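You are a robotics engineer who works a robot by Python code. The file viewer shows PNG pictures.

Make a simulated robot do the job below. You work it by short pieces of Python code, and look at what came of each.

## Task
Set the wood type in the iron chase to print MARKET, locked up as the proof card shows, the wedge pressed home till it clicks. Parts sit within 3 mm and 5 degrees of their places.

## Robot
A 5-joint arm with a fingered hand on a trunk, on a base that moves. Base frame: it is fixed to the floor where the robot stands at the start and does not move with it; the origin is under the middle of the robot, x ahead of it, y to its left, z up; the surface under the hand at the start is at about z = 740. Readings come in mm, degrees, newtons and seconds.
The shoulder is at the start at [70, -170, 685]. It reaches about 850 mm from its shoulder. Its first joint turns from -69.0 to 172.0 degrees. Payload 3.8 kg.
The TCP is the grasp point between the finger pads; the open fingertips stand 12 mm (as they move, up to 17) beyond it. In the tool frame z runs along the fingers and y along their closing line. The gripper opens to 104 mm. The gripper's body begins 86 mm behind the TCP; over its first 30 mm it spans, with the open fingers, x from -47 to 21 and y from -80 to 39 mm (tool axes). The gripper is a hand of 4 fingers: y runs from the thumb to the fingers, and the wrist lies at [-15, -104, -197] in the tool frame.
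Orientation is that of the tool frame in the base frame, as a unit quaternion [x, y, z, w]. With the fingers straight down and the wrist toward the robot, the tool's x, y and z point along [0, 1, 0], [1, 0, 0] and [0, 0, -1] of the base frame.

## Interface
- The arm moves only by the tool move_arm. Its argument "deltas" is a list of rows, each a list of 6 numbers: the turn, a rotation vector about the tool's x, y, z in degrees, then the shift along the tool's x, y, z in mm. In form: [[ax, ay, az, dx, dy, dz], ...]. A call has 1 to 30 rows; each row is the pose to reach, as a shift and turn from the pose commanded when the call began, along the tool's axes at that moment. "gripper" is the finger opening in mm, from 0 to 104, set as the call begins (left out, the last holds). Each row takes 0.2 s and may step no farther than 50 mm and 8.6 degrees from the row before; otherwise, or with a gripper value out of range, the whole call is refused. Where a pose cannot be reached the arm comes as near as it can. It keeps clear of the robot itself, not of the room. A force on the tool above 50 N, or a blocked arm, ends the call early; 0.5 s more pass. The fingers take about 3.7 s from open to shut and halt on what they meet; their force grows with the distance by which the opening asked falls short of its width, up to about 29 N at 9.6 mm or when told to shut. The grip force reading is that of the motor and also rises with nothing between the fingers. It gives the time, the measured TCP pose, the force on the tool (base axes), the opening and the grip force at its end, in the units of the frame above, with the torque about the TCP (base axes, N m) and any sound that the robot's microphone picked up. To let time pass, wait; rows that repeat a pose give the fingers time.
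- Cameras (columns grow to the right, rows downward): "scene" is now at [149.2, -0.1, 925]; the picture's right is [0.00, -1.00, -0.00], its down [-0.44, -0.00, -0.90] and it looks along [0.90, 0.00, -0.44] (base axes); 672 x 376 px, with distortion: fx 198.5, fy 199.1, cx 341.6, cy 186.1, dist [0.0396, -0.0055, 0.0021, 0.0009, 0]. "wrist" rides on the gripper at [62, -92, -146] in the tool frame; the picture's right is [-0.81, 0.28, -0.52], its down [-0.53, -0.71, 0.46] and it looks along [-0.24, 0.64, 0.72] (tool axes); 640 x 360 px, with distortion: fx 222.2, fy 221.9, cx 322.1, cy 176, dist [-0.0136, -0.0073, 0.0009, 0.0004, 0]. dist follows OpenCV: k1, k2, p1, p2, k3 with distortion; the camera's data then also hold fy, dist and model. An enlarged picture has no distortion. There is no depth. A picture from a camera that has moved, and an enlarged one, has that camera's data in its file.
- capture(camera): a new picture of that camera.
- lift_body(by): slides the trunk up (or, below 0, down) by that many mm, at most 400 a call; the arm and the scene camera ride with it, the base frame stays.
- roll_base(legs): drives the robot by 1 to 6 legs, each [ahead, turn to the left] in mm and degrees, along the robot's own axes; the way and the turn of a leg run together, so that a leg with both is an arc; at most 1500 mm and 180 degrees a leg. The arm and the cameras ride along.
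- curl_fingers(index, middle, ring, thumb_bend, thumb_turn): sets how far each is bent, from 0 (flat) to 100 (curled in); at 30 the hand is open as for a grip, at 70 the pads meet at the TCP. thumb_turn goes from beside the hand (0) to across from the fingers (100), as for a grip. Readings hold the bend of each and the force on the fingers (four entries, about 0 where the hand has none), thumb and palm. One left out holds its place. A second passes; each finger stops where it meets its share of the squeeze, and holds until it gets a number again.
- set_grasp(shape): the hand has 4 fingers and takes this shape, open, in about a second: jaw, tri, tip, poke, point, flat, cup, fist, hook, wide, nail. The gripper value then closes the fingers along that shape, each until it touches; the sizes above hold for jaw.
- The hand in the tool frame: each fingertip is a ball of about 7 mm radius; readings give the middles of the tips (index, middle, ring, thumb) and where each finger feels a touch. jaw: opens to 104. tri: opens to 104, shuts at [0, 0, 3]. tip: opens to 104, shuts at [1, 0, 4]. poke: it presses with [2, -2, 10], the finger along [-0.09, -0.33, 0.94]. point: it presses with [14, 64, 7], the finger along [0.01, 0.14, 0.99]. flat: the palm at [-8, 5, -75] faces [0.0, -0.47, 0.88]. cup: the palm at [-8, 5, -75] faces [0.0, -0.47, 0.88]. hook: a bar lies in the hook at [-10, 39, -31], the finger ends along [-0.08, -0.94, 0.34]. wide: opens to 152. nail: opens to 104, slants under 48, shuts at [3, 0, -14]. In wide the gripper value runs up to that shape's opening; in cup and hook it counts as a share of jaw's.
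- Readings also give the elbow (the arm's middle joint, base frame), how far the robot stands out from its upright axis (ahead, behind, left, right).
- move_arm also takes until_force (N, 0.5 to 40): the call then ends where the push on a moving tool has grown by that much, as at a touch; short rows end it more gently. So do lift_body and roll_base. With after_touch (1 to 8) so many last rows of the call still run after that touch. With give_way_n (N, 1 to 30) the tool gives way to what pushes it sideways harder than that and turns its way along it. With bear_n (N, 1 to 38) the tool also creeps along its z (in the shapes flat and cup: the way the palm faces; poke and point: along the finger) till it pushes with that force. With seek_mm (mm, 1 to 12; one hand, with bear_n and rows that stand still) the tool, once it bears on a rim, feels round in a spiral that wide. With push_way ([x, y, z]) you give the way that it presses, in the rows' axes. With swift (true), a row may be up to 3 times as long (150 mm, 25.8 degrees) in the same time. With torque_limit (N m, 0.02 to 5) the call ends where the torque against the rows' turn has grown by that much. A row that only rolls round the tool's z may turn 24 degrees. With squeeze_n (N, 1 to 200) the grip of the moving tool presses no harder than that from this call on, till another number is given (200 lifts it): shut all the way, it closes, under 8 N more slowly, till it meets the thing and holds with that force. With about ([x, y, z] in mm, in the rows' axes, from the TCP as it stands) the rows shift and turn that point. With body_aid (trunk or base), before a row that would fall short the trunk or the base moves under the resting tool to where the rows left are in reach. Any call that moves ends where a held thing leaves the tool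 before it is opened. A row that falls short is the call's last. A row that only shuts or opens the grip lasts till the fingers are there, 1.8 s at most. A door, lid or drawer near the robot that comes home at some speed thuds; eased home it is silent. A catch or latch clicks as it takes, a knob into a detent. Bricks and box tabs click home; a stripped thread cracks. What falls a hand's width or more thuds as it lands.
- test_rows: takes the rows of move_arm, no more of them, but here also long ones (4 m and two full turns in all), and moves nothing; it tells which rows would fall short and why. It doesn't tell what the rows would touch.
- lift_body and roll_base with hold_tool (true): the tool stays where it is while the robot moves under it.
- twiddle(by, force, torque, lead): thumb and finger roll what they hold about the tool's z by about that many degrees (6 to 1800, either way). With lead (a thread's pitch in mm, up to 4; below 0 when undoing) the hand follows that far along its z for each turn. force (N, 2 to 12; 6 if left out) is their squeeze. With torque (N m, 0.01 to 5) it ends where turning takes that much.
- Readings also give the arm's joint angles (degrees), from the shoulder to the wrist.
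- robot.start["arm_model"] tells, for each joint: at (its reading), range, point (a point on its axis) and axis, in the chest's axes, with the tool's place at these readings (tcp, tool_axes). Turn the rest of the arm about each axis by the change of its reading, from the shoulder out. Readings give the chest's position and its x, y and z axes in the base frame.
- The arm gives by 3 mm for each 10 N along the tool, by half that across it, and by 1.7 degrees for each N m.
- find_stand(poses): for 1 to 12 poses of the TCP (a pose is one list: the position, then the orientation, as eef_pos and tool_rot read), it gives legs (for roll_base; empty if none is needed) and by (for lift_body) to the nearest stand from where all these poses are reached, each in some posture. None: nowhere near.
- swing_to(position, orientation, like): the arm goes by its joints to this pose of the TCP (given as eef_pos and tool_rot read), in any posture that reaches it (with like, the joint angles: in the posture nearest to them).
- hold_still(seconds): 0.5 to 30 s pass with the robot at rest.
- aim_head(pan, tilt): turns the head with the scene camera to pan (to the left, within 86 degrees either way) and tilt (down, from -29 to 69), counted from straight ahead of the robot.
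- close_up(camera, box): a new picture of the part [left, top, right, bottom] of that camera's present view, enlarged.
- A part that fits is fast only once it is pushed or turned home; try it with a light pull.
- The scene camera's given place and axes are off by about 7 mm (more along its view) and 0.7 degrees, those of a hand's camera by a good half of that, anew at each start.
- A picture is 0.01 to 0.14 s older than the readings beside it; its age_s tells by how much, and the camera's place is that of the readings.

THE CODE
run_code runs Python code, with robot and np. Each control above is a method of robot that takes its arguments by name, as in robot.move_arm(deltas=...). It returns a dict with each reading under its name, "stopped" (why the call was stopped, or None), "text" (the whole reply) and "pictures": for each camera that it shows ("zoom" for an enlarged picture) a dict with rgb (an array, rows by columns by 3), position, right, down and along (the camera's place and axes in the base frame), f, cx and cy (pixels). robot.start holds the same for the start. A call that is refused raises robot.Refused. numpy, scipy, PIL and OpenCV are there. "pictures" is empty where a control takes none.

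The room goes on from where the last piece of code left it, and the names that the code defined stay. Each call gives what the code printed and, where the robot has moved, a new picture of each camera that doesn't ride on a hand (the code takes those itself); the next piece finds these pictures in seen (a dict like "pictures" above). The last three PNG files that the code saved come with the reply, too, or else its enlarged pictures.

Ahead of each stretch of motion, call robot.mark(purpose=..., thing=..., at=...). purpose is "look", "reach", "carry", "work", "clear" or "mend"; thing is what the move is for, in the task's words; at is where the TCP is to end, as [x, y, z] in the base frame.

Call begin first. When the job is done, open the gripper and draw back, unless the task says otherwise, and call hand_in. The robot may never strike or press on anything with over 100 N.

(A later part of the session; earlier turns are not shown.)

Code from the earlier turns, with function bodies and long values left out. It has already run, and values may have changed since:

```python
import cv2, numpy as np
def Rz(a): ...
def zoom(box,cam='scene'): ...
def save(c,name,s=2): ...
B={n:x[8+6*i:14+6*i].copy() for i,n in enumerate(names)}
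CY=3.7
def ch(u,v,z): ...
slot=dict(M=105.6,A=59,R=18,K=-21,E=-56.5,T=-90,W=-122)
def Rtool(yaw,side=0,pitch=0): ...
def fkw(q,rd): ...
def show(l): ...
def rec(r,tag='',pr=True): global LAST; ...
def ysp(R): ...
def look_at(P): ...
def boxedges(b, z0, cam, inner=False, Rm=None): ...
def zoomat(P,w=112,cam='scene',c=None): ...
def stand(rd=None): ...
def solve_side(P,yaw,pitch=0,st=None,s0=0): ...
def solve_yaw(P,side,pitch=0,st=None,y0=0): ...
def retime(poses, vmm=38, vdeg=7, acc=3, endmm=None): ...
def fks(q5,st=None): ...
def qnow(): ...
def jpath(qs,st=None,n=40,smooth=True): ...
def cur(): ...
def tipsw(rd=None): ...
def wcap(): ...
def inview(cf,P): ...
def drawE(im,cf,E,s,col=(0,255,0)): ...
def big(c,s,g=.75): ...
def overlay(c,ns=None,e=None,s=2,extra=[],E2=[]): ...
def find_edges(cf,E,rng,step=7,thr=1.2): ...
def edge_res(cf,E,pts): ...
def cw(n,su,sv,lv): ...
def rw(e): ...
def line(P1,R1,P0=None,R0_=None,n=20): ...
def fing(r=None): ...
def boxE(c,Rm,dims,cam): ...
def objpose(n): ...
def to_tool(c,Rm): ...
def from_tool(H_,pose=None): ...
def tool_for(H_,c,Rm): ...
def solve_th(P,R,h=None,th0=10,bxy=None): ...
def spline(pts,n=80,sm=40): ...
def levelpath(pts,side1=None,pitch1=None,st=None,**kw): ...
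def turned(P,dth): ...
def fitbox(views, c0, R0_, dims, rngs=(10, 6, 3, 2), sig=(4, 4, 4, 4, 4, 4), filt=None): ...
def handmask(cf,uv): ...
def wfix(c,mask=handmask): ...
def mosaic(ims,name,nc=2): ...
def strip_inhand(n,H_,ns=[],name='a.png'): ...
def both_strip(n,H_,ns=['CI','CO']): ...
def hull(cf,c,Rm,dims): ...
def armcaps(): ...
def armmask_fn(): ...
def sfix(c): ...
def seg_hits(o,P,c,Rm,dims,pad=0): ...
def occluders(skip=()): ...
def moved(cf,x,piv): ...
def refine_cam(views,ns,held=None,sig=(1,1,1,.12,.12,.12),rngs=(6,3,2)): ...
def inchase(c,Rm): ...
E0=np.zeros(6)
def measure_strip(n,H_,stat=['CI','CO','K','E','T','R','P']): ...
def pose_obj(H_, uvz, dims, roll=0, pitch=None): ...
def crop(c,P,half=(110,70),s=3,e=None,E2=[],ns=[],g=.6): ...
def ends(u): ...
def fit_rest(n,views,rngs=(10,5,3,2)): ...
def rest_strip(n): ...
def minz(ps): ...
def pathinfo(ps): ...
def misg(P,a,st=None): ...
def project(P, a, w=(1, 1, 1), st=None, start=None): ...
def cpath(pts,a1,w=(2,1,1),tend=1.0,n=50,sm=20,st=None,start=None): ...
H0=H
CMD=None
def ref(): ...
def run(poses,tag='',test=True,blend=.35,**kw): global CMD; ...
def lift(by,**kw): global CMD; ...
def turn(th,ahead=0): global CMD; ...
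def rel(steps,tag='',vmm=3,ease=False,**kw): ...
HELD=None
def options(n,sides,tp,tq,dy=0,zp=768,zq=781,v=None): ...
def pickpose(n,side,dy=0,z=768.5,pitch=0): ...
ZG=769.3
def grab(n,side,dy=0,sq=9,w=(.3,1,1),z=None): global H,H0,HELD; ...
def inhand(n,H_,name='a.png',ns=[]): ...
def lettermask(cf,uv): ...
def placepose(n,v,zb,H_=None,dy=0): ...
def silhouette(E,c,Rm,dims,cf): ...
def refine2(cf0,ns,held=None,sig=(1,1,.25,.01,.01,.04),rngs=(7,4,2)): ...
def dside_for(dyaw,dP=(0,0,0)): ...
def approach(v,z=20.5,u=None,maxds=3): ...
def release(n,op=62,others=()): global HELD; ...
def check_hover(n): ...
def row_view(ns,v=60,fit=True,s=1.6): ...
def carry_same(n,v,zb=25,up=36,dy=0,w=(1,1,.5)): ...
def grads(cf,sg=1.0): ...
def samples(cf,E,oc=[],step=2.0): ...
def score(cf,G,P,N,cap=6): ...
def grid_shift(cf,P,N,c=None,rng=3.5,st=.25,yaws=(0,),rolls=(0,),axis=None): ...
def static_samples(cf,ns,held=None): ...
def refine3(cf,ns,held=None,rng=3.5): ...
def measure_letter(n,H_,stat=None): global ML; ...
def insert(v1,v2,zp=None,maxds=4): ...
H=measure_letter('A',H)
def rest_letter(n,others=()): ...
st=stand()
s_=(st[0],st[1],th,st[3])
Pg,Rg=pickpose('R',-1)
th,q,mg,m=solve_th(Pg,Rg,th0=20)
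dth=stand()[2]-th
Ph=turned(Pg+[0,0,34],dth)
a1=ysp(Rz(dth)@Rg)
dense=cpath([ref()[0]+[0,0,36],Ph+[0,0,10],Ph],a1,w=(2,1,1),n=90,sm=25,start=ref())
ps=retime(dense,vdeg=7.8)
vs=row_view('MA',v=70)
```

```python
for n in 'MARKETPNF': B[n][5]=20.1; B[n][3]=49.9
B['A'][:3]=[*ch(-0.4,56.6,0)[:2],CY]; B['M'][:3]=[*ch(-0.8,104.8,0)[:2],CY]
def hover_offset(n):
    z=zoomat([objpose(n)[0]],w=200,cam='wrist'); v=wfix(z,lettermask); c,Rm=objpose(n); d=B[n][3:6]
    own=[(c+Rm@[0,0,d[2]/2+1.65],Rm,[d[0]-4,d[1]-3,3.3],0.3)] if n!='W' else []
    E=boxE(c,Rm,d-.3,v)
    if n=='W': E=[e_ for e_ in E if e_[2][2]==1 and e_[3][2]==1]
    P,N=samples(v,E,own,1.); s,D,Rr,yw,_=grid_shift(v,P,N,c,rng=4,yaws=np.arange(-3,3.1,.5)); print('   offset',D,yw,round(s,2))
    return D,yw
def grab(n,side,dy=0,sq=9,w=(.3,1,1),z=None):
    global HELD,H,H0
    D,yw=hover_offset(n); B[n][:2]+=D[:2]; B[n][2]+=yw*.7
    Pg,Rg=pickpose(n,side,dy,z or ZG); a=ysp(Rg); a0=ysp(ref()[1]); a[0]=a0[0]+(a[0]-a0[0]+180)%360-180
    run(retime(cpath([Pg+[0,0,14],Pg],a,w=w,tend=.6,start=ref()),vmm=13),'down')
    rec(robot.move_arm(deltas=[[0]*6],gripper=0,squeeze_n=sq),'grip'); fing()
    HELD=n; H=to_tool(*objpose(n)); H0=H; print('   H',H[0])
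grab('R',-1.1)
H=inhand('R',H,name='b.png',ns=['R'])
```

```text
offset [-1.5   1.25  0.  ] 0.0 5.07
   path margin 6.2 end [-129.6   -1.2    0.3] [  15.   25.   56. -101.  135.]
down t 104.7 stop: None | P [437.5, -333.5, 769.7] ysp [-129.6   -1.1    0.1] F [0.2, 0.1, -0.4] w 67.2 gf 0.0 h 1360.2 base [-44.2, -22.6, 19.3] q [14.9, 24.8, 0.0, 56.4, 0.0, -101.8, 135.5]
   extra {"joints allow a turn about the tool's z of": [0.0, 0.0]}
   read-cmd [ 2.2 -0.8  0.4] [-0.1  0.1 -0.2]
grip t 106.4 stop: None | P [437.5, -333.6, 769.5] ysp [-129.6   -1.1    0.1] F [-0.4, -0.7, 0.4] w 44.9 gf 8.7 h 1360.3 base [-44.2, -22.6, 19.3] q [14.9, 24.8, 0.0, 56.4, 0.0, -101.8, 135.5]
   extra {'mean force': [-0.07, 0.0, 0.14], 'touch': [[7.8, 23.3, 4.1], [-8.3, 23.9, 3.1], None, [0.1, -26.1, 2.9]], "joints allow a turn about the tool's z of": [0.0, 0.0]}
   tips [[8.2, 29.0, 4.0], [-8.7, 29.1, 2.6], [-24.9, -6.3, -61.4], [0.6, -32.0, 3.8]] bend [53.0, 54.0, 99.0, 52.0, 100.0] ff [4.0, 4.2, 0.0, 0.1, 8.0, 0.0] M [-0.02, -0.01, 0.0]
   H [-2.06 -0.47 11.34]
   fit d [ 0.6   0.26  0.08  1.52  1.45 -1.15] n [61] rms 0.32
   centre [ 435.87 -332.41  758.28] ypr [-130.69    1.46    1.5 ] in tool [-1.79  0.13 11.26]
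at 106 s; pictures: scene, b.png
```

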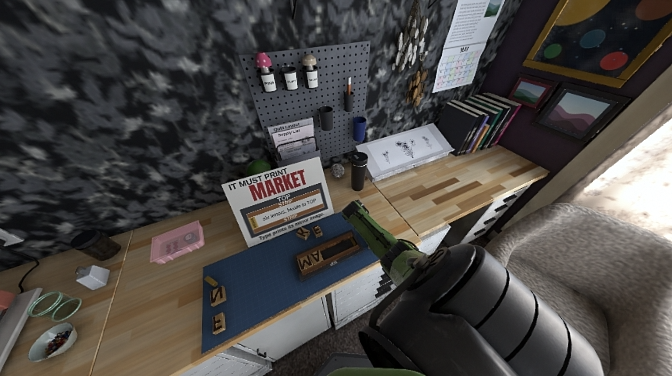

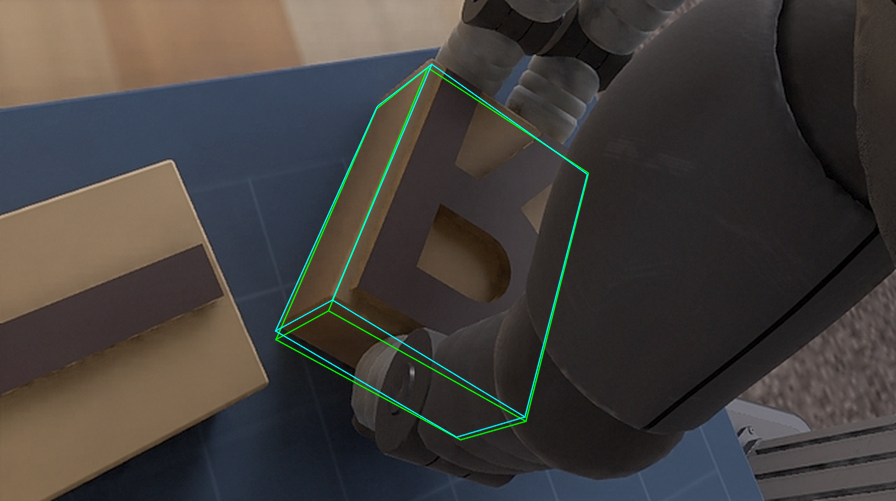

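```python
def carry_same(n,v,zb=25,up=36,dy=0,w=(1,1,.5),up2=12,vdeg=6):
    Hc=(H[0],H0[1]); Pp,Rp=placepose(n,v,zb,Hc,dy)
    robot.mark(purpose='carry',thing='letter '+n,at=placepose(n,slot[n],13,Hc,dy)[0].round().tolist())
    ps=retime(cpath([ref()[0]+[0,0,up],[Pp[0],Pp[1],Pp[2]+up2],Pp],ysp(Rp),w=w,tend=.92,n=90,sm=14,start=ref(),t0=.08),vmm=26,vdeg=vdeg); pathinfo(ps)
    run(ps,'carry'); fing()
def cpath(pts,a1,w=(2,1,1),tend=1.0,n=50,sm=20,st=None,start=None,t0=0,a0=None):
    P,R=start or cur(); a0=ysp(R) if a0 is None else np.array(a0,float); a1=np.array(a1,float); Q=spline([P]+list(pts),n=n,sm=sm); out=[]; a=a0; mm=99
    for t,p in zip(np.linspace(0,1,len(Q)),Q):
        an=a0+(a1-a0)*np.clip((t-t0)/(tend-t0),0,1); a,q,mg,m=project(p,an,w,st,a); out.append((p,Rtool(*a))); mm=min(mm,mg)
        assert abs(m)<.5,(p,a,m)
    print('   path margin',round(mm,1),'end',a.round(1),q.round()); assert mm>1
    return out
carry_same('R',12,up=42,up2=20,w=(2,1,1),vdeg=7)
H=measure_letter('R',H)
```

```text
path margin 7.3 end [ 3.9 -1.   0.1] [ -5.  13.  94. -54.  20.]
   rows 24 [([436, -333, 778], [-129, -1, 0]), ([438, -322, 811], [-115, -2, 3]), ([445, -288, 813], [-95, -2, 8]), ([451, -261, 813], [-75, 0, 11]), ([455, -237, 814], [-55, 2, 11]), ([461, -208, 814], [-35, 4, 8]), ([469, -171, 815], [-15, 3, 4]), ([478, -125, 814], [3, -1, 0])]
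carry t 111.6 stop: None | P [478.4, -119.2, 796.7] ysp [ 3.6 -0.8  0. ] F [0.0, -1.1, 0.6] w 43.1 gf 8.9 h 1360.2 base [-44.2, -22.6, 19.3] q [-4.8, 13.0, 0.0, 93.9, 0.0, -53.9, 20.6]
   extra {'touch': [[8.7, 23.8, 3.2], [-8.9, 23.9, 2.9], None, [0.3, -26.6, 2.8]], "joints allow a turn about the tool's z of": [0.0, 0.0]}
   read-cmd [-0.5  0.7  0. ] [-0.3  0.2 -0.1]
   tips [[9.8, 29.1, 3.6], [-8.8, 28.3, 3.9], [-25.7, -4.0, -66.5], [0.0, -30.9, 2.8]] bend [53.0, 53.0, 100.0, 53.0, 100.0] ff [3.9, 4.3, 0.0, 0.1, 8.3, 0.0] M [0.02, -0.01, 0.02]
   in hand 4.91 [-1.75 -0.75  0.  ] 0.0 1.0
   cam d [-1.75  0.25 -0.  ] score 4.84 382
   cam d [-0.5 -1.5 -0. ] score 5.45 388
   in chase u,v,zbottom [-3.77 12.53 24.94] ypr [-0.07 -0.06  1.32] in tool [-2.43 -1.66 11.35]
at 112 s; pictures: scene, a.png
```

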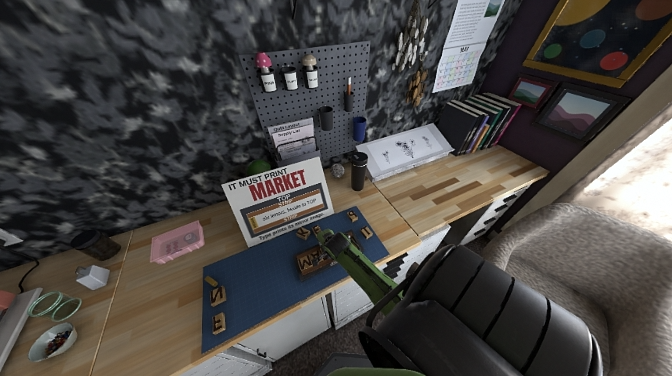

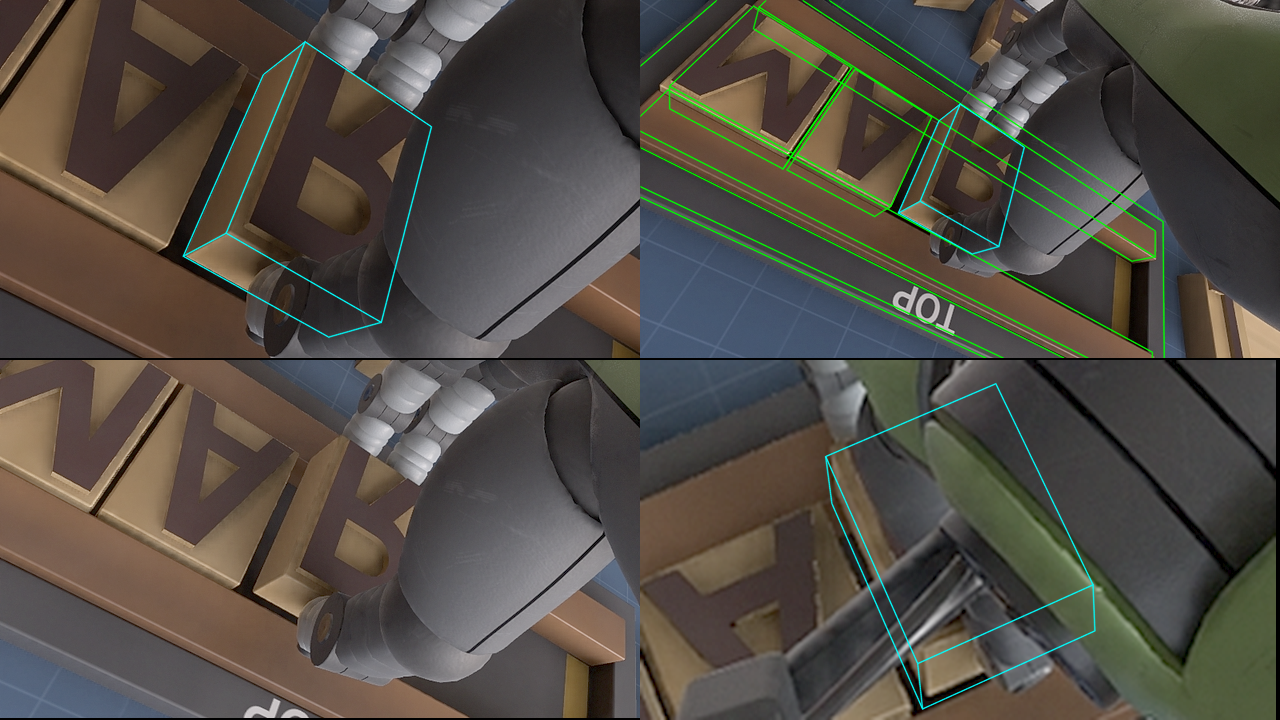

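```python
def refine4(cf,ns,held=None,rng=3.5,zs=np.arange(-3,3.1,.5),pr=False):
    P,N=static_samples(cf,ns,held); best=None
    for z in zs:
        s,D,_,_,_=grid_shift(cf,P+[0,0,z],N,rng=rng)
        if pr: print('     ',-z,-D[:2],round(s,2))
        if best is None or s>best[0]: best=(s,D+[0,0,z])
    print('   cam d',-best[1],'score',round(best[0],2),len(P)); return np.r_[-best[1],0,0,0],cur()[0]
c,Rm=from_tool(H); d=B['R'][3:6]; stat=[k for k in B if k not in('R','CI','W')]
zw=zoomat([c+[0,30,-12]],w=400,cam='wrist'); vw=wfix(zw,lettermask); x,piv=refine4(vw,stat,(c,Rm,d+[0,0,7]),pr=True); vw=moved(vw,x,piv)
print(inchase(c+x[:3],Rm))
save(overlay(vw,ns=['M','A','SA','SB','CO'],e=E0,s=2.4,E2=boxE(c+x[:3],Rm,d,vw)),'a.png',1)
```

```text
3.0 [-3.   -2.75] 4.64
      2.5 [-2.  -2.5] 4.72
      2.0 [-2.   -2.25] 4.75
      1.5 [-1.75 -2.  ] 4.76
      1.0 [-1.75 -2.  ] 4.73
      0.5 [-1.75 -1.5 ] 4.76
      -0.0 [-1.5 -1.5] 4.84
      -0.5 [-1.5  -1.25] 4.83
      -1.0 [ 1. -1.] 4.97
      -1.5 [ 1. -1.] 5.02
      -2.0 [ 1.25 -0.75] 5.02
      -2.5 [ 1.5  -0.75] 4.9
      -3.0 [ 1.5  -0.75] 4.66
   cam d [ 1.  -1.  -1.5] score 5.02 541
(array([-1.1 , 11.1 , 33.49]), array([-0.07, -0.06,  1.32]))
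at 112 s; pictures: a.png
```

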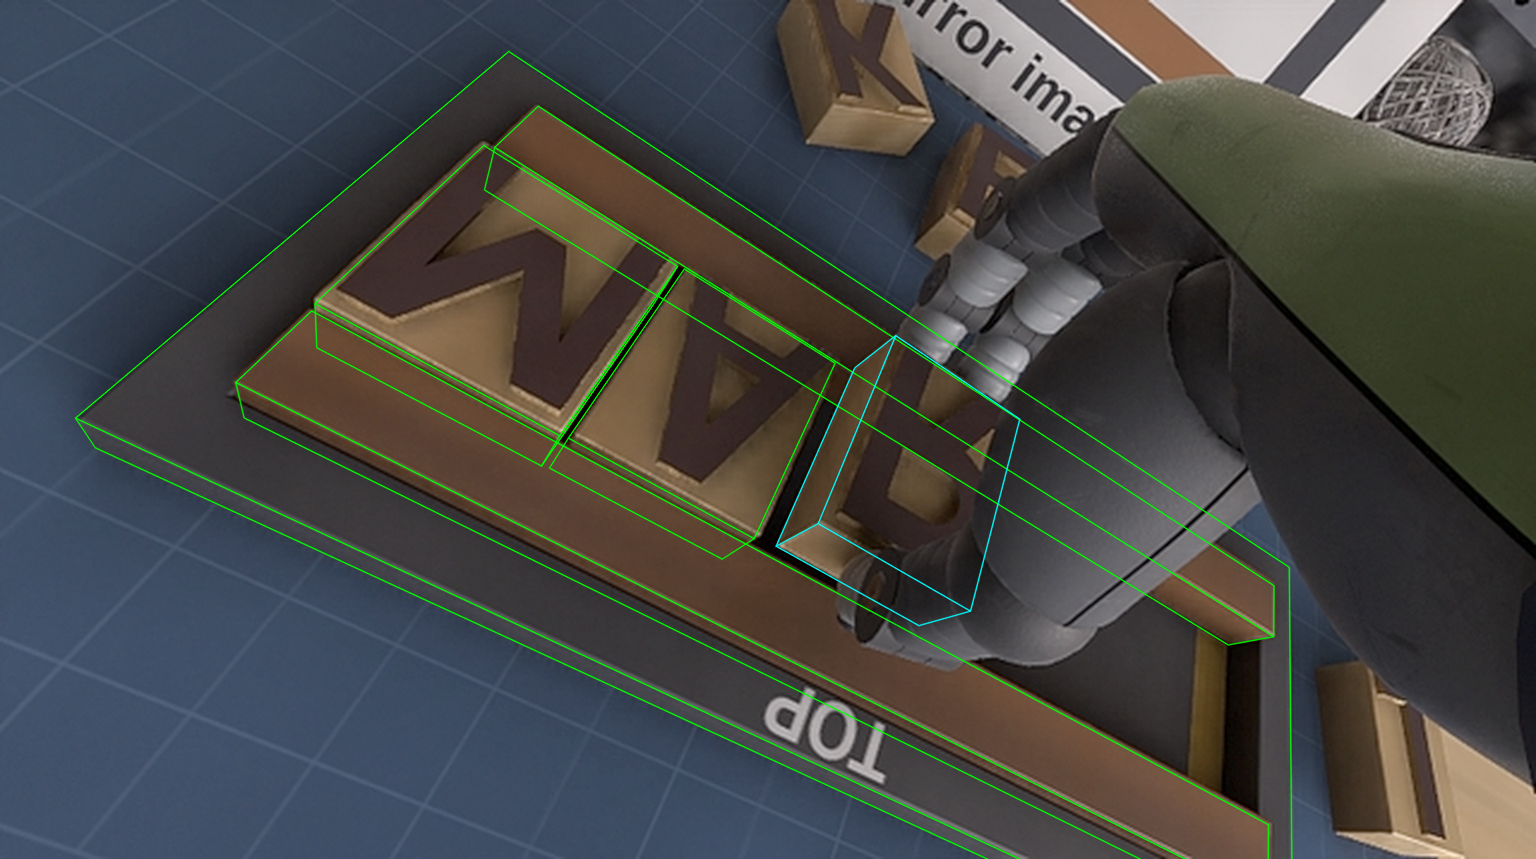

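```python
def measure_letter(n,H_,stat=None):
    global ML
    stat=stat or [k for k in B if k not in(n,'CI','W')]
    c,Rm=from_tool((np.r_[H_[0][:2],H0[0][2]],H0[1])); d=B[n][3:6]; w=wcap()
    zi=zoomat([c],w=170,cam='wrist',c=w); zw=zoomat([c+[0,25,-12]],w=400,cam='wrist',c=w); zs=zoomat([c-[0,0,8]],w=100)
    vi=wfix(zi,lettermask); own=[(c+Rm@[0,0,d[2]/2+1.65],Rm,[d[0]-4,d[1]-3,3.3],0.3)] if n!='W' else []
    P,N=samples(vi,boxE(c,Rm,d-.3,vi),own+occluders([n]),1.)
    s,D,Rr,yw,ro=grid_shift(vi,P,N,c,rng=2.5,yaws=np.arange(-3,3.1,.5),rolls=np.arange(-5,5.1,1.),axis=Rm[:,0]); print('   in hand',round(s,2),D,yw,ro)
    c=c+D; Rm=Rr@Rm; H2=to_tool(c,Rm)
    i0=overlay(vi,ns=[],e=E0,s=1,E2=boxE(c,Rm,d,vi))
    vw=wfix(zw,lettermask); x,piv=refine4(vw,stat,(c,Rm,d+[0,0,7])); vw=moved(vw,x,piv); c=c+x[:3]
    vs=sfix(zs); vs=moved(vs,*refine3(vs,stat,(c,Rm,d+[0,0,7]),rng=2))
    ns=[k for k in B if k!=n and k!='CI' and np.linalg.norm(B[k][:2]-c[:2])<(400 if len(k)==2 else 100)]
    mosaic([i0,overlay(vw,ns=ns,e=E0,s=1,E2=boxE(c,Rm,d,vw)),big(zoomat([c,c-[0,-15,12]],w=230,cam='wrist',c=w),1,.6),crop(vs,c,(106,60),3,E0,E2=boxE(c,Rm,d,vs))],'a.png')
    l,a=inchase(c,Rm); ML=(l-[0,0,d[2]/2],a)
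    print('   in chase u,v,zbottom',ML[0].round(2),'ypr',a.round(2),'in tool',H2[0])
    return H2
l,a=inchase(c+x[:3],Rm); ML=(l-[0,0,10.05],a)
insert(12,18.0,zp=785.6)
B['A'][:3]=[*ch(-0.4,58.2,0)[:2],CY]; B['M'][:3]=[*ch(-0.8,105.2,0)[:2],CY]
H=measure_letter('R',H)
```

```text
[[1.3, 0.9, -3.88, 0.1], [1.3, 0.9, -11.09, 0.27], [1.3, 6.9, -11.09, 0.88]]
in t 113.8 stop: None | P [479.4, -113.1, 785.3] ysp [ 4.1 -0.1  0.2] F [1.3, -2.1, 1.2] w 43.1 gf 8.8 h 1360.3 base [-44.2, -22.6, 19.3] q [-4.1, 11.9, 0.0, 91.2, 0.0, -52.0, 19.9]
   extra {'touch': [[8.8, 24.3, 3.5], [-8.3, 23.9, 4.6], None, [-0.1, -26.7, 3.5]], "joints allow a turn about the tool's z of": [0.0, 0.0]}
   read-cmd [-0.2 -0.4 -0.3] [0.2 0.  0.2]
   tips [[9.8, 29.1, 3.6], [-8.8, 28.3, 3.9], [-25.7, -4.0, -66.5], [0.0, -30.9, 2.8]] bend [53.0, 53.0, 100.0, 53.0, 100.0] ff [4.0, 4.5, 0.0, 0.0, 8.2, 0.1] M [-0.02, 0.01, -0.01]
   in hand 5.22 [ 1.25 -0.75  0.  ] -0.5 5.0
   cam d [ 0.5 -2.  -0. ] score 4.98 469
   cam d [-0.5  -0.75 -0.  ] score 5.41 411
   in chase u,v,zbottom [ 0.9  15.46 13.53] ypr [-0.08  0.16  6.05] in tool [-3.27 -0.47 11.34]
at 114 s; pictures: scene, a.png
```

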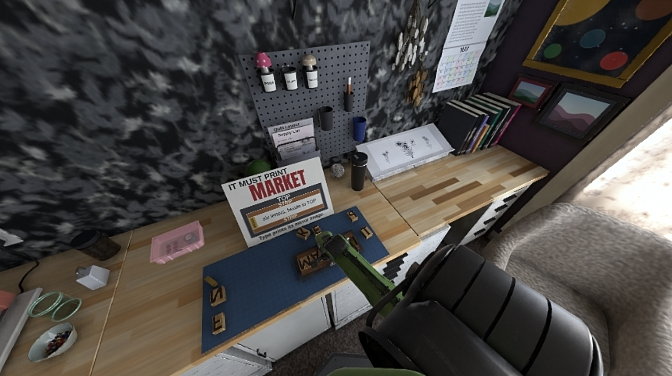

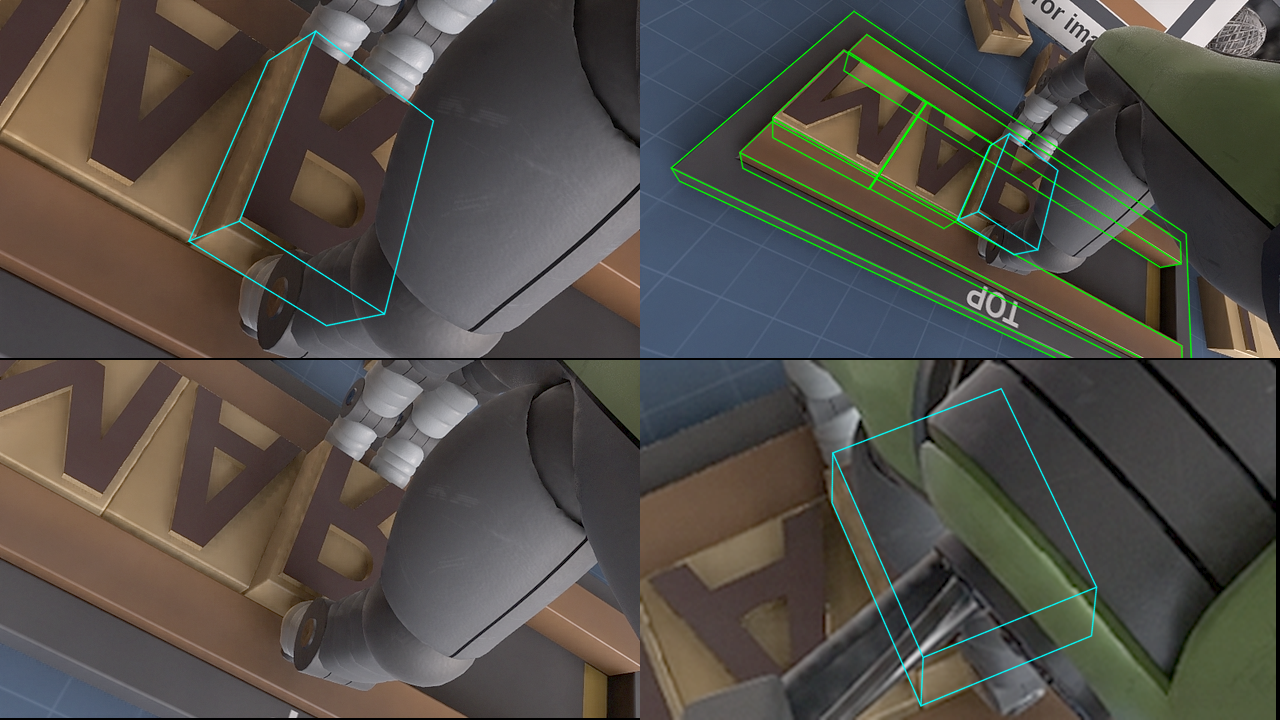

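```python
release('R')
options('K',(-6,-3,0),(65,70,75,80,85),(10,15,20,25,30),zq=785)
```

```text
open t 115.2 stop: None | P [478.5, -112.1, 786.4] ysp [4.1 0.1 0.2] F [-0.7, -0.3, -0.1] w 63.9 gf 0.0 h 1360.2 base [-44.2, -22.6, 19.3] q [-4.1, 11.8, 0.0, 91.2, 0.0, -51.9, 19.9]
   extra {'mean force': [0.29, -0.65, -0.15], "joints allow a turn about the tool's z of": [0.0, 0.0]}
   tips [[9.1, 38.4, 4.4], [-8.6, 38.1, 3.6], [-24.8, -7.1, -55.9], [-0.9, -39.8, 2.8]] bend [46.0, 46.0, 95.0, 46.0, 99.0] ff [0.0, 0.1, 0.0, 0.1, 0.0, 0.0] M [0.02, -0.01, -0.01]
   cam d [-1.5 -1.  -0. ] score 4.54 187
-6 pick [(65.0, 1291, [-50, 70, 80, -10, 85]), (70.0, 1330, [-46, 61, 70, -4, 79]), (75.0, 1370, [-40, 52, 57, 3, 74]), (80.0, 1403, [-34, 46, 40, 12, 70]), (85.0, 1417, [-28, 42, 23, 22, 68])]
-6 place [(10.0, 1137, [11, 10, 122, -97, 6]), (15.0, 1257, [-2, 14, 109, -73, 14]), (20.0, 1307, [-7, 19, 102, -63, 22]), (25.0, 1333, [-11, 24, 99, -57, 30]), (30.0, 1344, [-16, 29, 98, -54, 39])]
-3 pick [(65.0, 1290, [-50, 70, 78, -5, 87]), (70.0, 1325, [-47, 62, 69, 0, 82]), (75.0, 1361, [-42, 54, 56, 6, 78]), (80.0, 1390, [-37, 48, 42, 14, 74]), (85.0, 1406, [-31, 44, 25, 24, 72])]
-3 place [(10.0, 1320, [1, 8, 95, -59, 8]), (15.0, 1377, [-2, 12, 85, -48, 14]), (20.0, 1400, [-4, 16, 82, -43, 21]), (25.0, 1406, [-8, 20, 82, -41, 29]), (30.0, 1402, [-13, 25, 85, -41, 37])]
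0 pick [(65.0, 1288, [-50, 70, 76, -1, 89]), (70.0, 1321, [-48, 62, 67, 4, 85]), (75.0, 1353, [-44, 55, 56, 10, 81]), (80.0, 1379, [-39, 49, 43, 18, 78]), (85.0, 1394, [-34, 45, 27, 27, 77])]
0 place []
at 115 s; pictures: scene, a.png
```

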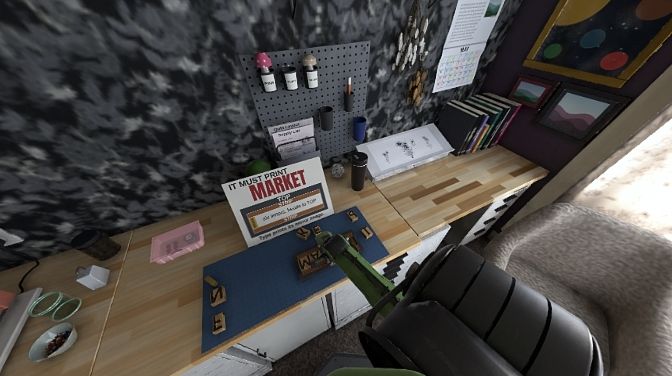

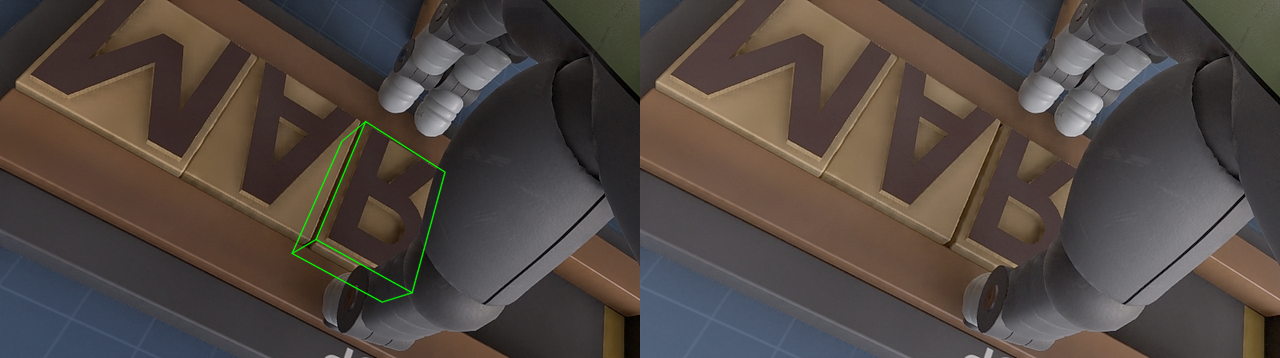

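```python
st=stand()
for th in (12,15,18,21,24):
    s_=(st[0],st[1],th,st[3]); print(th,'Kplace',round(solve_side(ch(0,-24,787),CY,st=s_)[0],1),'Epick',round(solve_side([*B['E'][:2],769],B['E'][2],st=s_)[0],1),'Eplace',round(solve_side(ch(0,-59,787),CY,st=s_)[0],1))
def go_pick(n,side,th0,op=66,up=36,dy=0,w=(2,1,1),doit=True):
    Pg,Rg=pickpose(n,side,dy); th,q,mg,m=solve_th(Pg,Rg,th0=th0); print(th,q,mg)
    dth=stand()[2]-th; Ph=turned(Pg+[0,0,up],dth); a1=ysp(Rz(dth)@Rg)
    ps=retime(cpath([ref()[0]+[0,0,36],Ph],a1,w=w,n=90,sm=20,start=ref(),t0=.04),vdeg=7.5); pathinfo(ps)
    if doit:
        robot.mark(purpose='reach',thing='letter '+n if n!='W' else 'wedge',at=Pg.round().tolist())
        run(ps,'swing',gripper=op)
    return th
B['R'][:3]=[*ch(0,15.8,0)[:2],CY]
th=go_pick('K',-3.5,74,op=64)
vs=row_view('MAR',v=50); i1=crop(vs,ch(0,55,765),(130,80),2.5,E0,ns=['M','A','R'])
turn(th); fing()
mosaic([check_hover('K'),i1],'a.png')
```

```text
12 Kplace -3.2 Epick -2.9 Eplace -6.6
15 Kplace -3.7 Epick -3.8 Eplace -7.2
18 Kplace -4.2 Epick -4.7 Eplace -7.6
21 Kplace -4.7 Epick -5.6 Eplace -8.1
24 Kplace -5.0 Epick -6.6 Eplace -8.4
74.76127973722168 [-42.33  54.17  57.37   5.09  77.33] 23.667057771867576
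   path margin 11.5 end [-13.6  -2.7   4.5] [-53.  63.  66.   3.  89.]
   rows 17 [([479, -114, 798], [4, 0, 0]), ([449, -194, 819], [-4, -2, -1]), ([411, -296, 815], [-8, -3, -3]), ([373, -397, 811], [-8, -2, -1]), ([335, -499, 808], [-12, -3, 4]), ([307, -575, 805], [-14, -3, 5])]
swing t 119.1 stop: None | P [304.1, -583.7, 803.5] ysp [-13.6  -2.9   4.5] F [-1.0, -0.4, -0.3] w 64.3 gf 0.1 h 1360.2 base [-44.2, -22.6, 19.3] q [-53.1, 63.4, 0.0, 66.1, 0.0, 2.4, 89.1]
   extra {"joints allow a turn about the tool's z of": [10.0, 0.0]}
   read-cmd [ 0.5 -0.1 -1. ] [ 0.  -0.2 -0. ]
   cam d [-0.53 -1.03  0.03  0.   -0.   -0.01] n 322
roll t 122.1 stop: None | P [615.8, -59.9, 802.0] ysp [41.5 -2.9  4.6] F [-0.2, -0.8, 0.6] w 64.3 gf 0.1 h 1360.2 base [-41.6, -22.4, 74.3] q [-53.2, 63.4, 0.0, 66.2, 0.0, 2.4, 89.2]
   tips [[9.1, 38.4, 4.4], [-8.8, 39.4, 4.0], [-24.8, -7.1, -55.9], [-0.9, -39.8, 2.8]] bend [46.0, 45.0, 95.0, 46.0, 99.0] ff [0.1, 0.0, 0.0, 0.0, 0.1, 0.1] M [0.0, 0.0, 0.01]
at 122 s; pictures: scene, a.png
```

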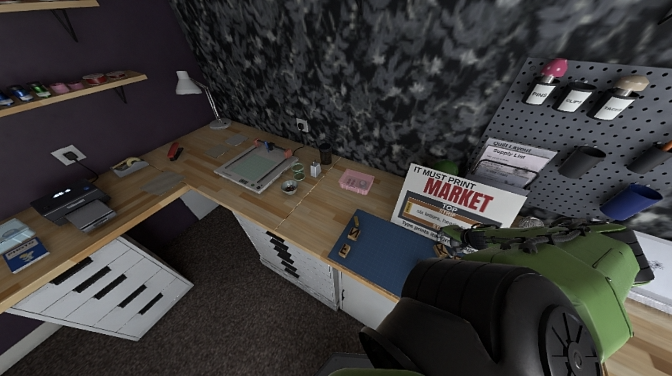

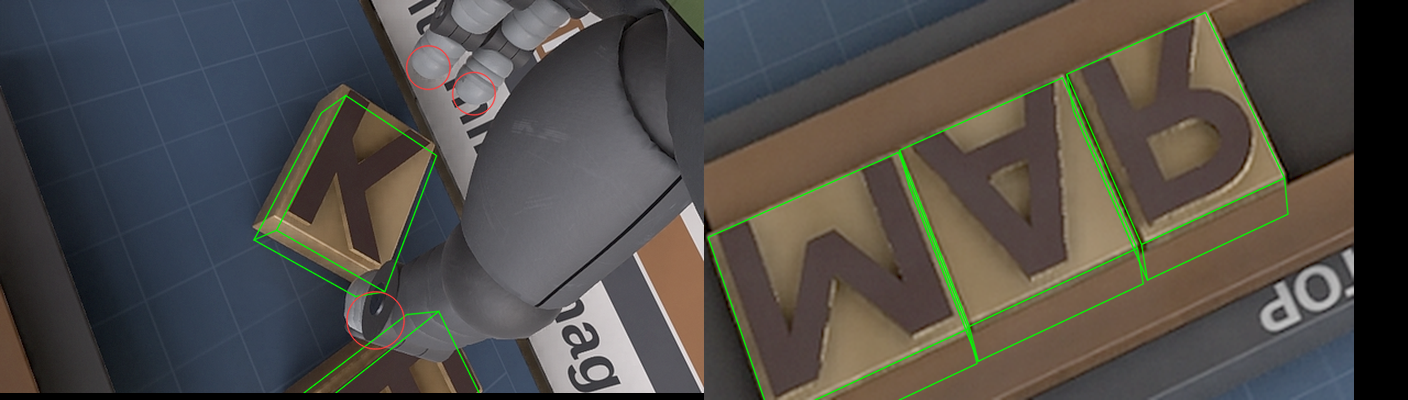

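```python
zw=zoom([0,60,440,340],'wrist'); vw=wfix(zw,lettermask)
x,piv=refine4(vw,[k for k in B if k not in('CI','W')],rng=6,zs=np.arange(-5,5.1,1),pr=True); vw=moved(vw,x,piv)
save(overlay(vw,e=E0,s=2),'a.png',1)
```

```text
5.0 [-1.   -5.75] 4.74
      4.0 [-1.  -5.5] 4.87
      3.0 [-0.5  -5.25] 5.05
      2.0 [-0. -5.] 5.23
      1.0 [-0.  -4.5] 5.46
      -0.0 [-0.   -4.25] 5.53
      -1.0 [-0. -4.] 5.59
      -2.0 [-0.   -3.75] 5.54
      -3.0 [-0.25 -3.75] 5.45
      -4.0 [-0.5 -3. ] 5.2
      -5.0 [-0.5  -2.75] 4.98
   cam d [-0. -4. -1.] score 5.59 365
at 122 s; pictures: a.png
```

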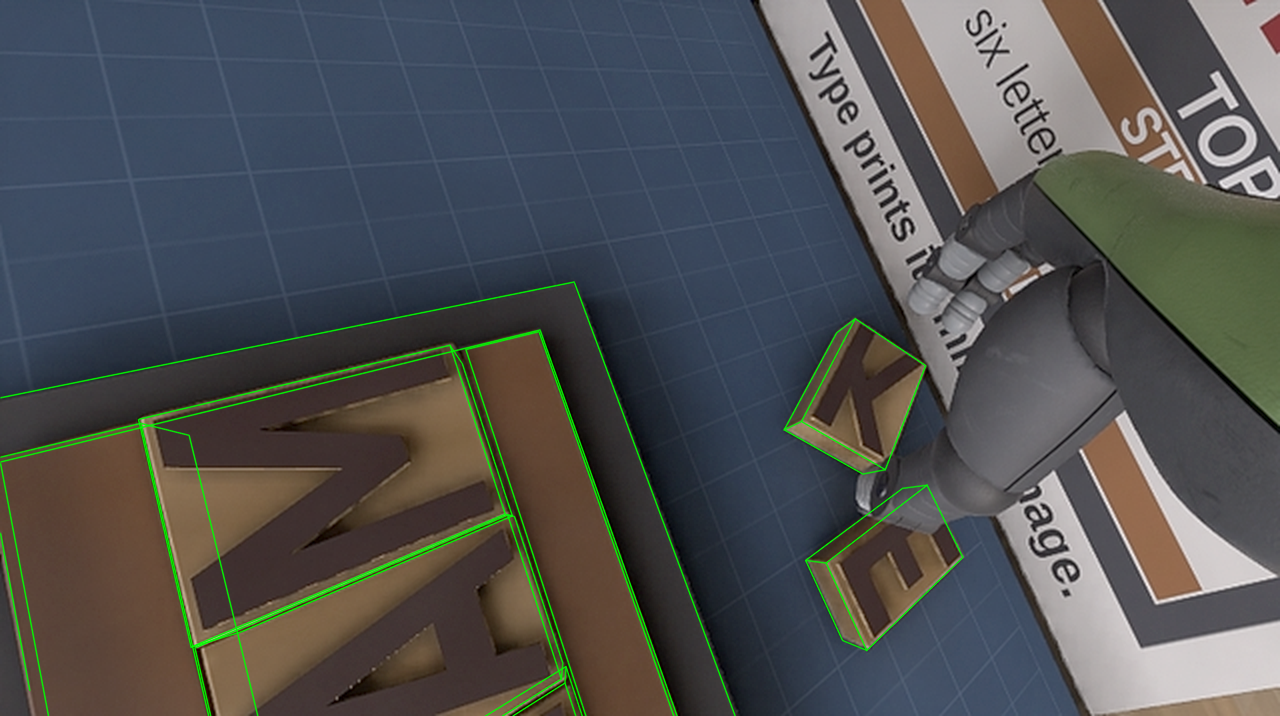

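```python
def grab(n,side,x,dy=0,sq=9,w=(.3,1,1),z=None):
    global HELD,H,H0,CMD
    P,R=cur(); CMD=(P+x[:3]*[1,1,.7],ref()[1])
    Pg,Rg=pickpose(n,side,dy,z or ZG); a=ysp(Rg); a0=ysp(ref()[1]); a[0]=a0[0]+(a[0]-a0[0]+180)%360-180
    run(retime(cpath([Pg+[0,0,18],Pg],a,w=w,tend=.6,start=ref()),vmm=13),'down',blend=0)
    rec(robot.move_arm(deltas=[[0]*6],gripper=0,squeeze_n=sq),'grip'); fing()
    HELD=n; c,Rm=objpose(n); P,R=cur(); Pe=CMD[0].copy(); Pe[2]=(Pe[2]+P[2])/2
    H=(R.T@(c-Pe),R.T@Rm); H0=H; print('   H',H[0]); CMD=((P+CMD[0])/2,CMD[1])
def inhand(n,H_):
    c,Rm=from_tool(H_); d=B[n][3:6]; vi=wfix(zoomat([c],w=200,cam='wrist'),lettermask)
    own=[(c+Rm@[0,0,d[2]/2+1.65],Rm,[d[0]-4,d[1]-3,3.3],0.3)] if n!='W' else []
    E=boxE(c,Rm,d-.3,vi)
    if n=='W': E=[e_ for e_ in E if e_[2][2]==1 and e_[3][2]==1]
    P,N=samples(vi,E,own,1.)
    s,D,Rr,yw,ro=grid_shift(vi,P,N,c,rng=3.5,yaws=np.arange(-3,3.1,.5)); c=c+D; Rm=Rr@Rm; H2=to_tool(c,Rm); print('   in hand',round(s,2),D,yw,H2[0])
    save(overlay(vi,ns=[],e=E0,s=1.1,E2=boxE(c,Rm,d,vi)),'b.png',1); return H2
grab('K',-3.5,x); H=inhand('K',H)
```

```text
path margin 13.2 end [41.  -3.5 -0. ] [-42.  54.  58.   4.  77.]
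down t 123.8 stop: None | P [615.5, -51.7, 771.9] ysp [41.2 -3.3  0.1] F [0.4, -0.2, -0.2] w 64.3 gf 0.1 h 1360.2 base [-41.6, -22.4, 74.3] q [-43.0, 55.0, 0.0, 59.4, 0.0, 3.7, 77.9]
   extra {"joints allow a turn about the tool's z of": [0.0, 0.0]}
   read-cmd [-0.9  3.5  2.6] [0.2 0.2 0.1]
grip t 125.5 stop: None | P [615.5, -51.7, 771.8] ysp [40.9 -3.4  0.1] F [-0.4, 0.3, -0.2] w 43.6 gf 8.6 h 1360.3 base [-41.6, -22.4, 74.3] q [-42.9, 54.9, 0.0, 59.3, 0.0, 3.8, 77.9]
   extra {'mean force': [-0.06, 0.14, 0.08], 'touch': [[8.5, 22.3, 4.1], [-8.1, 22.5, 3.9], None, [0.3, -28.7, 3.3]], "joints allow a turn about the tool's z of": [0.0, 0.0]}
   tips [[9.3, 26.8, 4.1], [-7.7, 26.8, 4.3], [-24.7, -6.5, -61.1], [-0.5, -33.0, 2.8]] bend [54.0, 55.0, 99.0, 52.0, 100.0] ff [4.3, 4.7, 0.0, 0.1, 8.8, 0.0] M [0.01, 0.0, -0.01]
   H [ 0.53 -1.18 12.34]
   in hand 5.43 [-1.25 -2.5   0.  ] -0.5 [-0.54 -3.77 12.41]
at 125 s; pictures: scene, b.png
```

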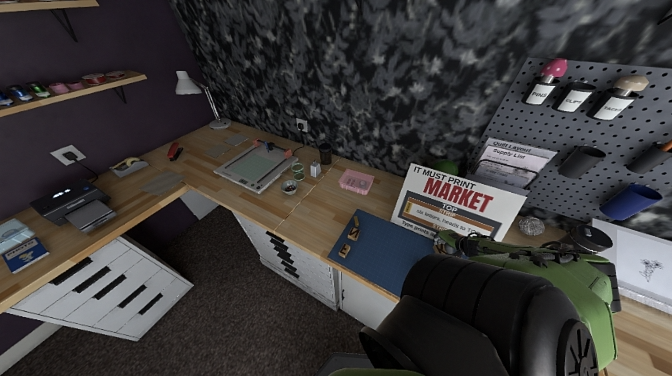

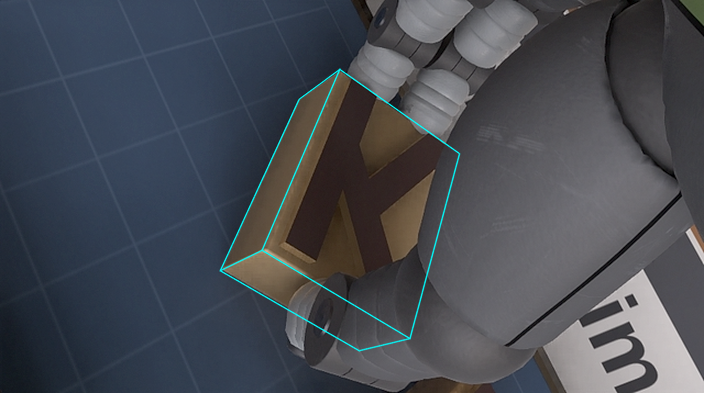

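```python
zw=zoom([0,60,440,340],'wrist'); vw=wfix(zw,lettermask); c,Rm=from_tool(H)
x,piv=refine4(vw,[k for k in B if k not in('CI','W','K')],(c,Rm,B['K'][3:6]+[0,0,7]),rng=6,zs=np.arange(-4,2.1,.5),pr=True)
print('true TCP z',cur()[0][2]+x[2])
```

```text
4.0 [ 0.75 -2.5 ] 5.27
      3.5 [ 0.75 -2.25] 5.29
      3.0 [ 0.75 -2.25] 5.31
      2.5 [ 1. -2.] 5.34
      2.0 [ 0.75 -1.5 ] 5.38
      1.5 [ 0.75 -1.5 ] 5.41
      1.0 [ 0.75 -1.25] 5.41
      0.5 [ 0.75 -1.  ] 5.39
      -0.0 [ 1. -1.] 5.35
      -0.5 [ 1.   -0.75] 5.25
      -1.0 [ 1.   -0.25] 5.14
      -1.5 [ 1.   -0.25] 5.07
      -2.0 [ 1. -0.] 4.99
   cam d [ 0.75 -1.5   1.5 ] score 5.41 247
true TCP z 773.3
at 125 s; pictures: 369_zoom.png
```

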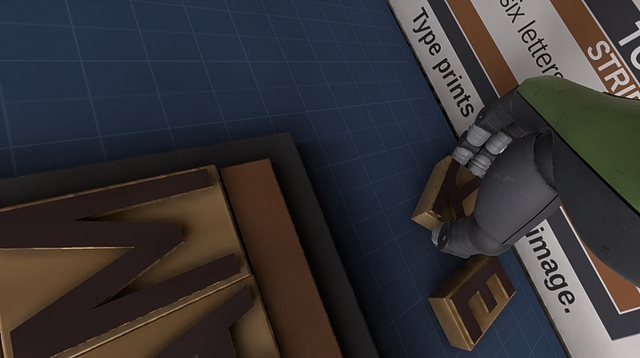

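```python
robot.mark(purpose='mend',thing='letter K',at=(cur()[0]-[0,0,3]).round().tolist())
rec(robot.move_arm(deltas=[[0]*6],gripper=56),'open')
P,R=ref(); run(retime(cpath([P+[0,0,-3.2]-R[:,1]*1.0],ysp(R),w=(.3,1,1),start=ref()),vmm=4),'down',blend=0)
rec(robot.move_arm(deltas=[[0]*6],gripper=0,squeeze_n=9),'grip'); fing()
def true_pose(n,box=[0,60,440,340]):
    vw=wfix(zoom(box,'wrist'),lettermask); c,Rm=objpose(n)
    x,piv=refine4(vw,[k for k in B if k not in('CI','W',n)],(c,Rm,B[n][3:6]+[3,3,9]),rng=6,zs=np.arange(-4,4.1,.5)); print('   true TCP',cur()[0]+x[:3]); return x
x=true_pose('K')
H0=(np.array([0,-2,(cur()[0][2]+x[2]/2)-objpose('K')[0][2]]),H0[1]); H=inhand('K',H0)
```

```text
open t 126.6 stop: None | P [615.6, -51.8, 771.7] ysp [40.9 -3.4  0.1] F [-0.2, 0.1, -0.4] w 56.5 gf 0.1 h 1360.2 base [-41.6, -22.4, 74.3] q [-42.9, 54.9, 0.0, 59.3, 0.0, 3.8, 77.9]
   extra {'mean force': [-0.03, 0.11, 0.13], "joints allow a turn about the tool's z of": [0.0, 0.0]}
   path margin 23.2 end [41.  -3.5 -0.1] [-42.  54.  58.   4.  77.]
down t 128.1 stop: None | P [616.4, -51.8, 768.3] ysp [41.1 -3.6 -0.4] F [0.0, 0.1, 1.1] w 56.5 gf 0.1 h 1360.2 base [-41.6, -22.4, 74.3] q [-42.0, 54.2, 0.0, 58.4, 0.0, 4.1, 76.9]
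   extra {"joints allow a turn about the tool's z of": [0.0, 0.0]}
   read-cmd [1.2 2.3 1. ] [ 0.1 -0.1 -0.2]
grip t 129.4 stop: None | P [616.4, -51.8, 768.1] ysp [41.1 -3.6 -0.4] F [0.6, 0.0, 0.0] w 46.2 gf 9.1 h 1360.2 base [-41.6, -22.4, 74.3] q [-41.9, 54.1, 0.0, 58.4, 0.0, 4.2, 76.8]
   extra {'mean force': [0.16, -0.15, 0.02], 'touch': [[7.4, 24.2, 3.6], [-9.2, 23.6, 3.5], None, [0.2, -25.3, 2.7]], "joints allow a turn about the tool's z of": [0.0, 0.0]}
   tips [[7.8, 29.7, 4.2], [-8.5, 29.5, 2.5], [-25.4, -6.8, -60.7], [0.1, -31.5, 3.2]] bend [53.0, 53.0, 99.0, 51.0, 100.0] ff [4.1, 4.2, 0.0, 0.0, 8.3, 0.0] M [-0.02, 0.01, -0.02]
   cam d [-0.25 -2.    1.5 ] score 5.43 241
   true TCP [616.15 -53.8  769.6 ]
   in hand 5.29 [1.75 0.75 0.  ] -1.0 [-0.58 -0.19 10.7 ]
at 129 s; pictures: scene, b.png
```

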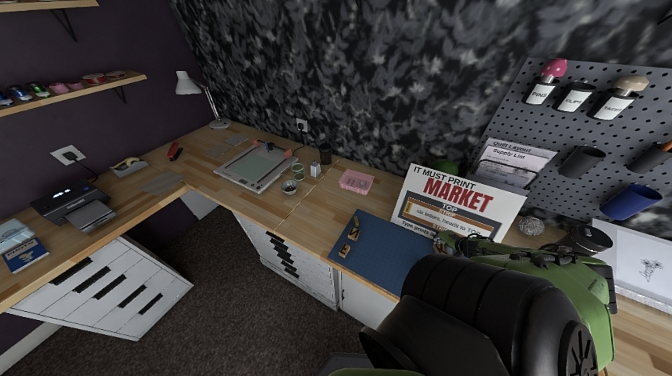

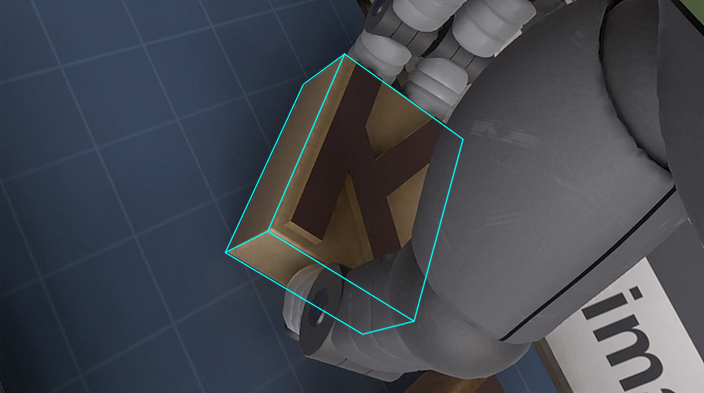

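```python
def carry_turn(n,v,th0,zc=808,dy=0,w=(2,1,1),ahead=0):
    Hc=(H[0],H0[1]); Pp,Rp=placepose(n,v,16,Hc,dy); th,q,mg,m=solve_th(Pp,Rp,th0=th0); print(Pp,th,q,mg)
    dth=stand()[2]-th; Ph=turned([Pp[0],Pp[1],zc],dth); a1=ysp(Rz(dth)@Rp)
    ps=retime(cpath([ref()[0]+[0,0,42],Ph],a1,w=w,n=110,sm=14,start=ref(),t0=.05),vmm=32,vdeg=6.5); pathinfo(ps)
    robot.mark(purpose='carry',thing='letter '+n if n!='W' else 'wedge',at=Pp.round().tolist())
    run(ps,'carry'); turn(th); fing()
carry_turn('K',-27,14)
H=measure_letter('K',H)
```

```text
[ 481.78 -159.6   787.08] 12.677110304260903 [ -0.91  10.18  88.59 -51.83  11.36] 33.178282170104524
   path margin 10.7 end [64.9 -3.6  0. ] [ -1.  11.  93. -56.  12.]
   rows 20 [([615, -54, 778], [41, -3, 1]), ([581, -3, 809], [43, -4, 5]), ([529, 75, 809], [49, -3, 1]), ([476, 153, 809], [50, -5, -3]), ([424, 230, 808], [52, -6, -3]), ([372, 308, 808], [58, -5, -1]), ([333, 367, 808], [64, -4, 0])]
carry t 133.9 stop: None | P [328.2, 376.8, 809.6] ysp [65.  -3.5  0. ] F [-0.3, 0.5, -0.5] w 45.7 gf 8.9 h 1360.2 base [-41.6, -22.4, 74.3] q [-0.8, 10.6, 0.0, 93.1, 0.0, -56.4, 11.7]
   extra {'touch': [[9.5, 23.4, 3.9], [-9.5, 23.8, 4.8], None, [-0.7, -25.5, 3.7]], "joints allow a turn about the tool's z of": [0.0, 0.0]}
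   read-cmd [-0.1  3.7  1.6] [0.1 0.  0. ]
roll t 137.1 stop: None | P [485.9, -151.1, 808.8] ysp [ 4.1 -3.6 -0. ] F [-0.5, 0.7, 0.2] w 45.3 gf 9.1 h 1360.2 base [-41.7, -24.6, 13.3] q [-0.8, 10.6, 0.0, 92.9, 0.0, -56.2, 11.8]
   extra {'touch': [[9.4, 24.0, 4.1], [-9.3, 23.9, 4.2], None, [0.5, -25.9, 3.3]]}
   tips [[9.0, 28.7, 3.7], [-9.1, 29.1, 4.3], [-24.8, -4.3, -66.0], [-0.2, -31.9, 2.6]] bend [53.0, 53.0, 100.0, 53.0, 100.0] ff [3.8, 4.4, 0.0, 0.0, 8.2, 0.1] M [-0.03, 0.05, -0.01]
   in hand 5.12 [ 1.25 -1.25  0.  ] 0.0 2.0
   cam d [-0.75 -0.75 -0.5 ] score 5.19 472
   cam d [-0.5  -1.75 -0.  ] score 5.36 340
   in chase u,v,zbottom [  5.26 -20.84  37.27] ypr [ 0.5  -0.1   1.87] in tool [-1.92  0.97 10.73]
at 137 s; pictures: scene, a.png
```

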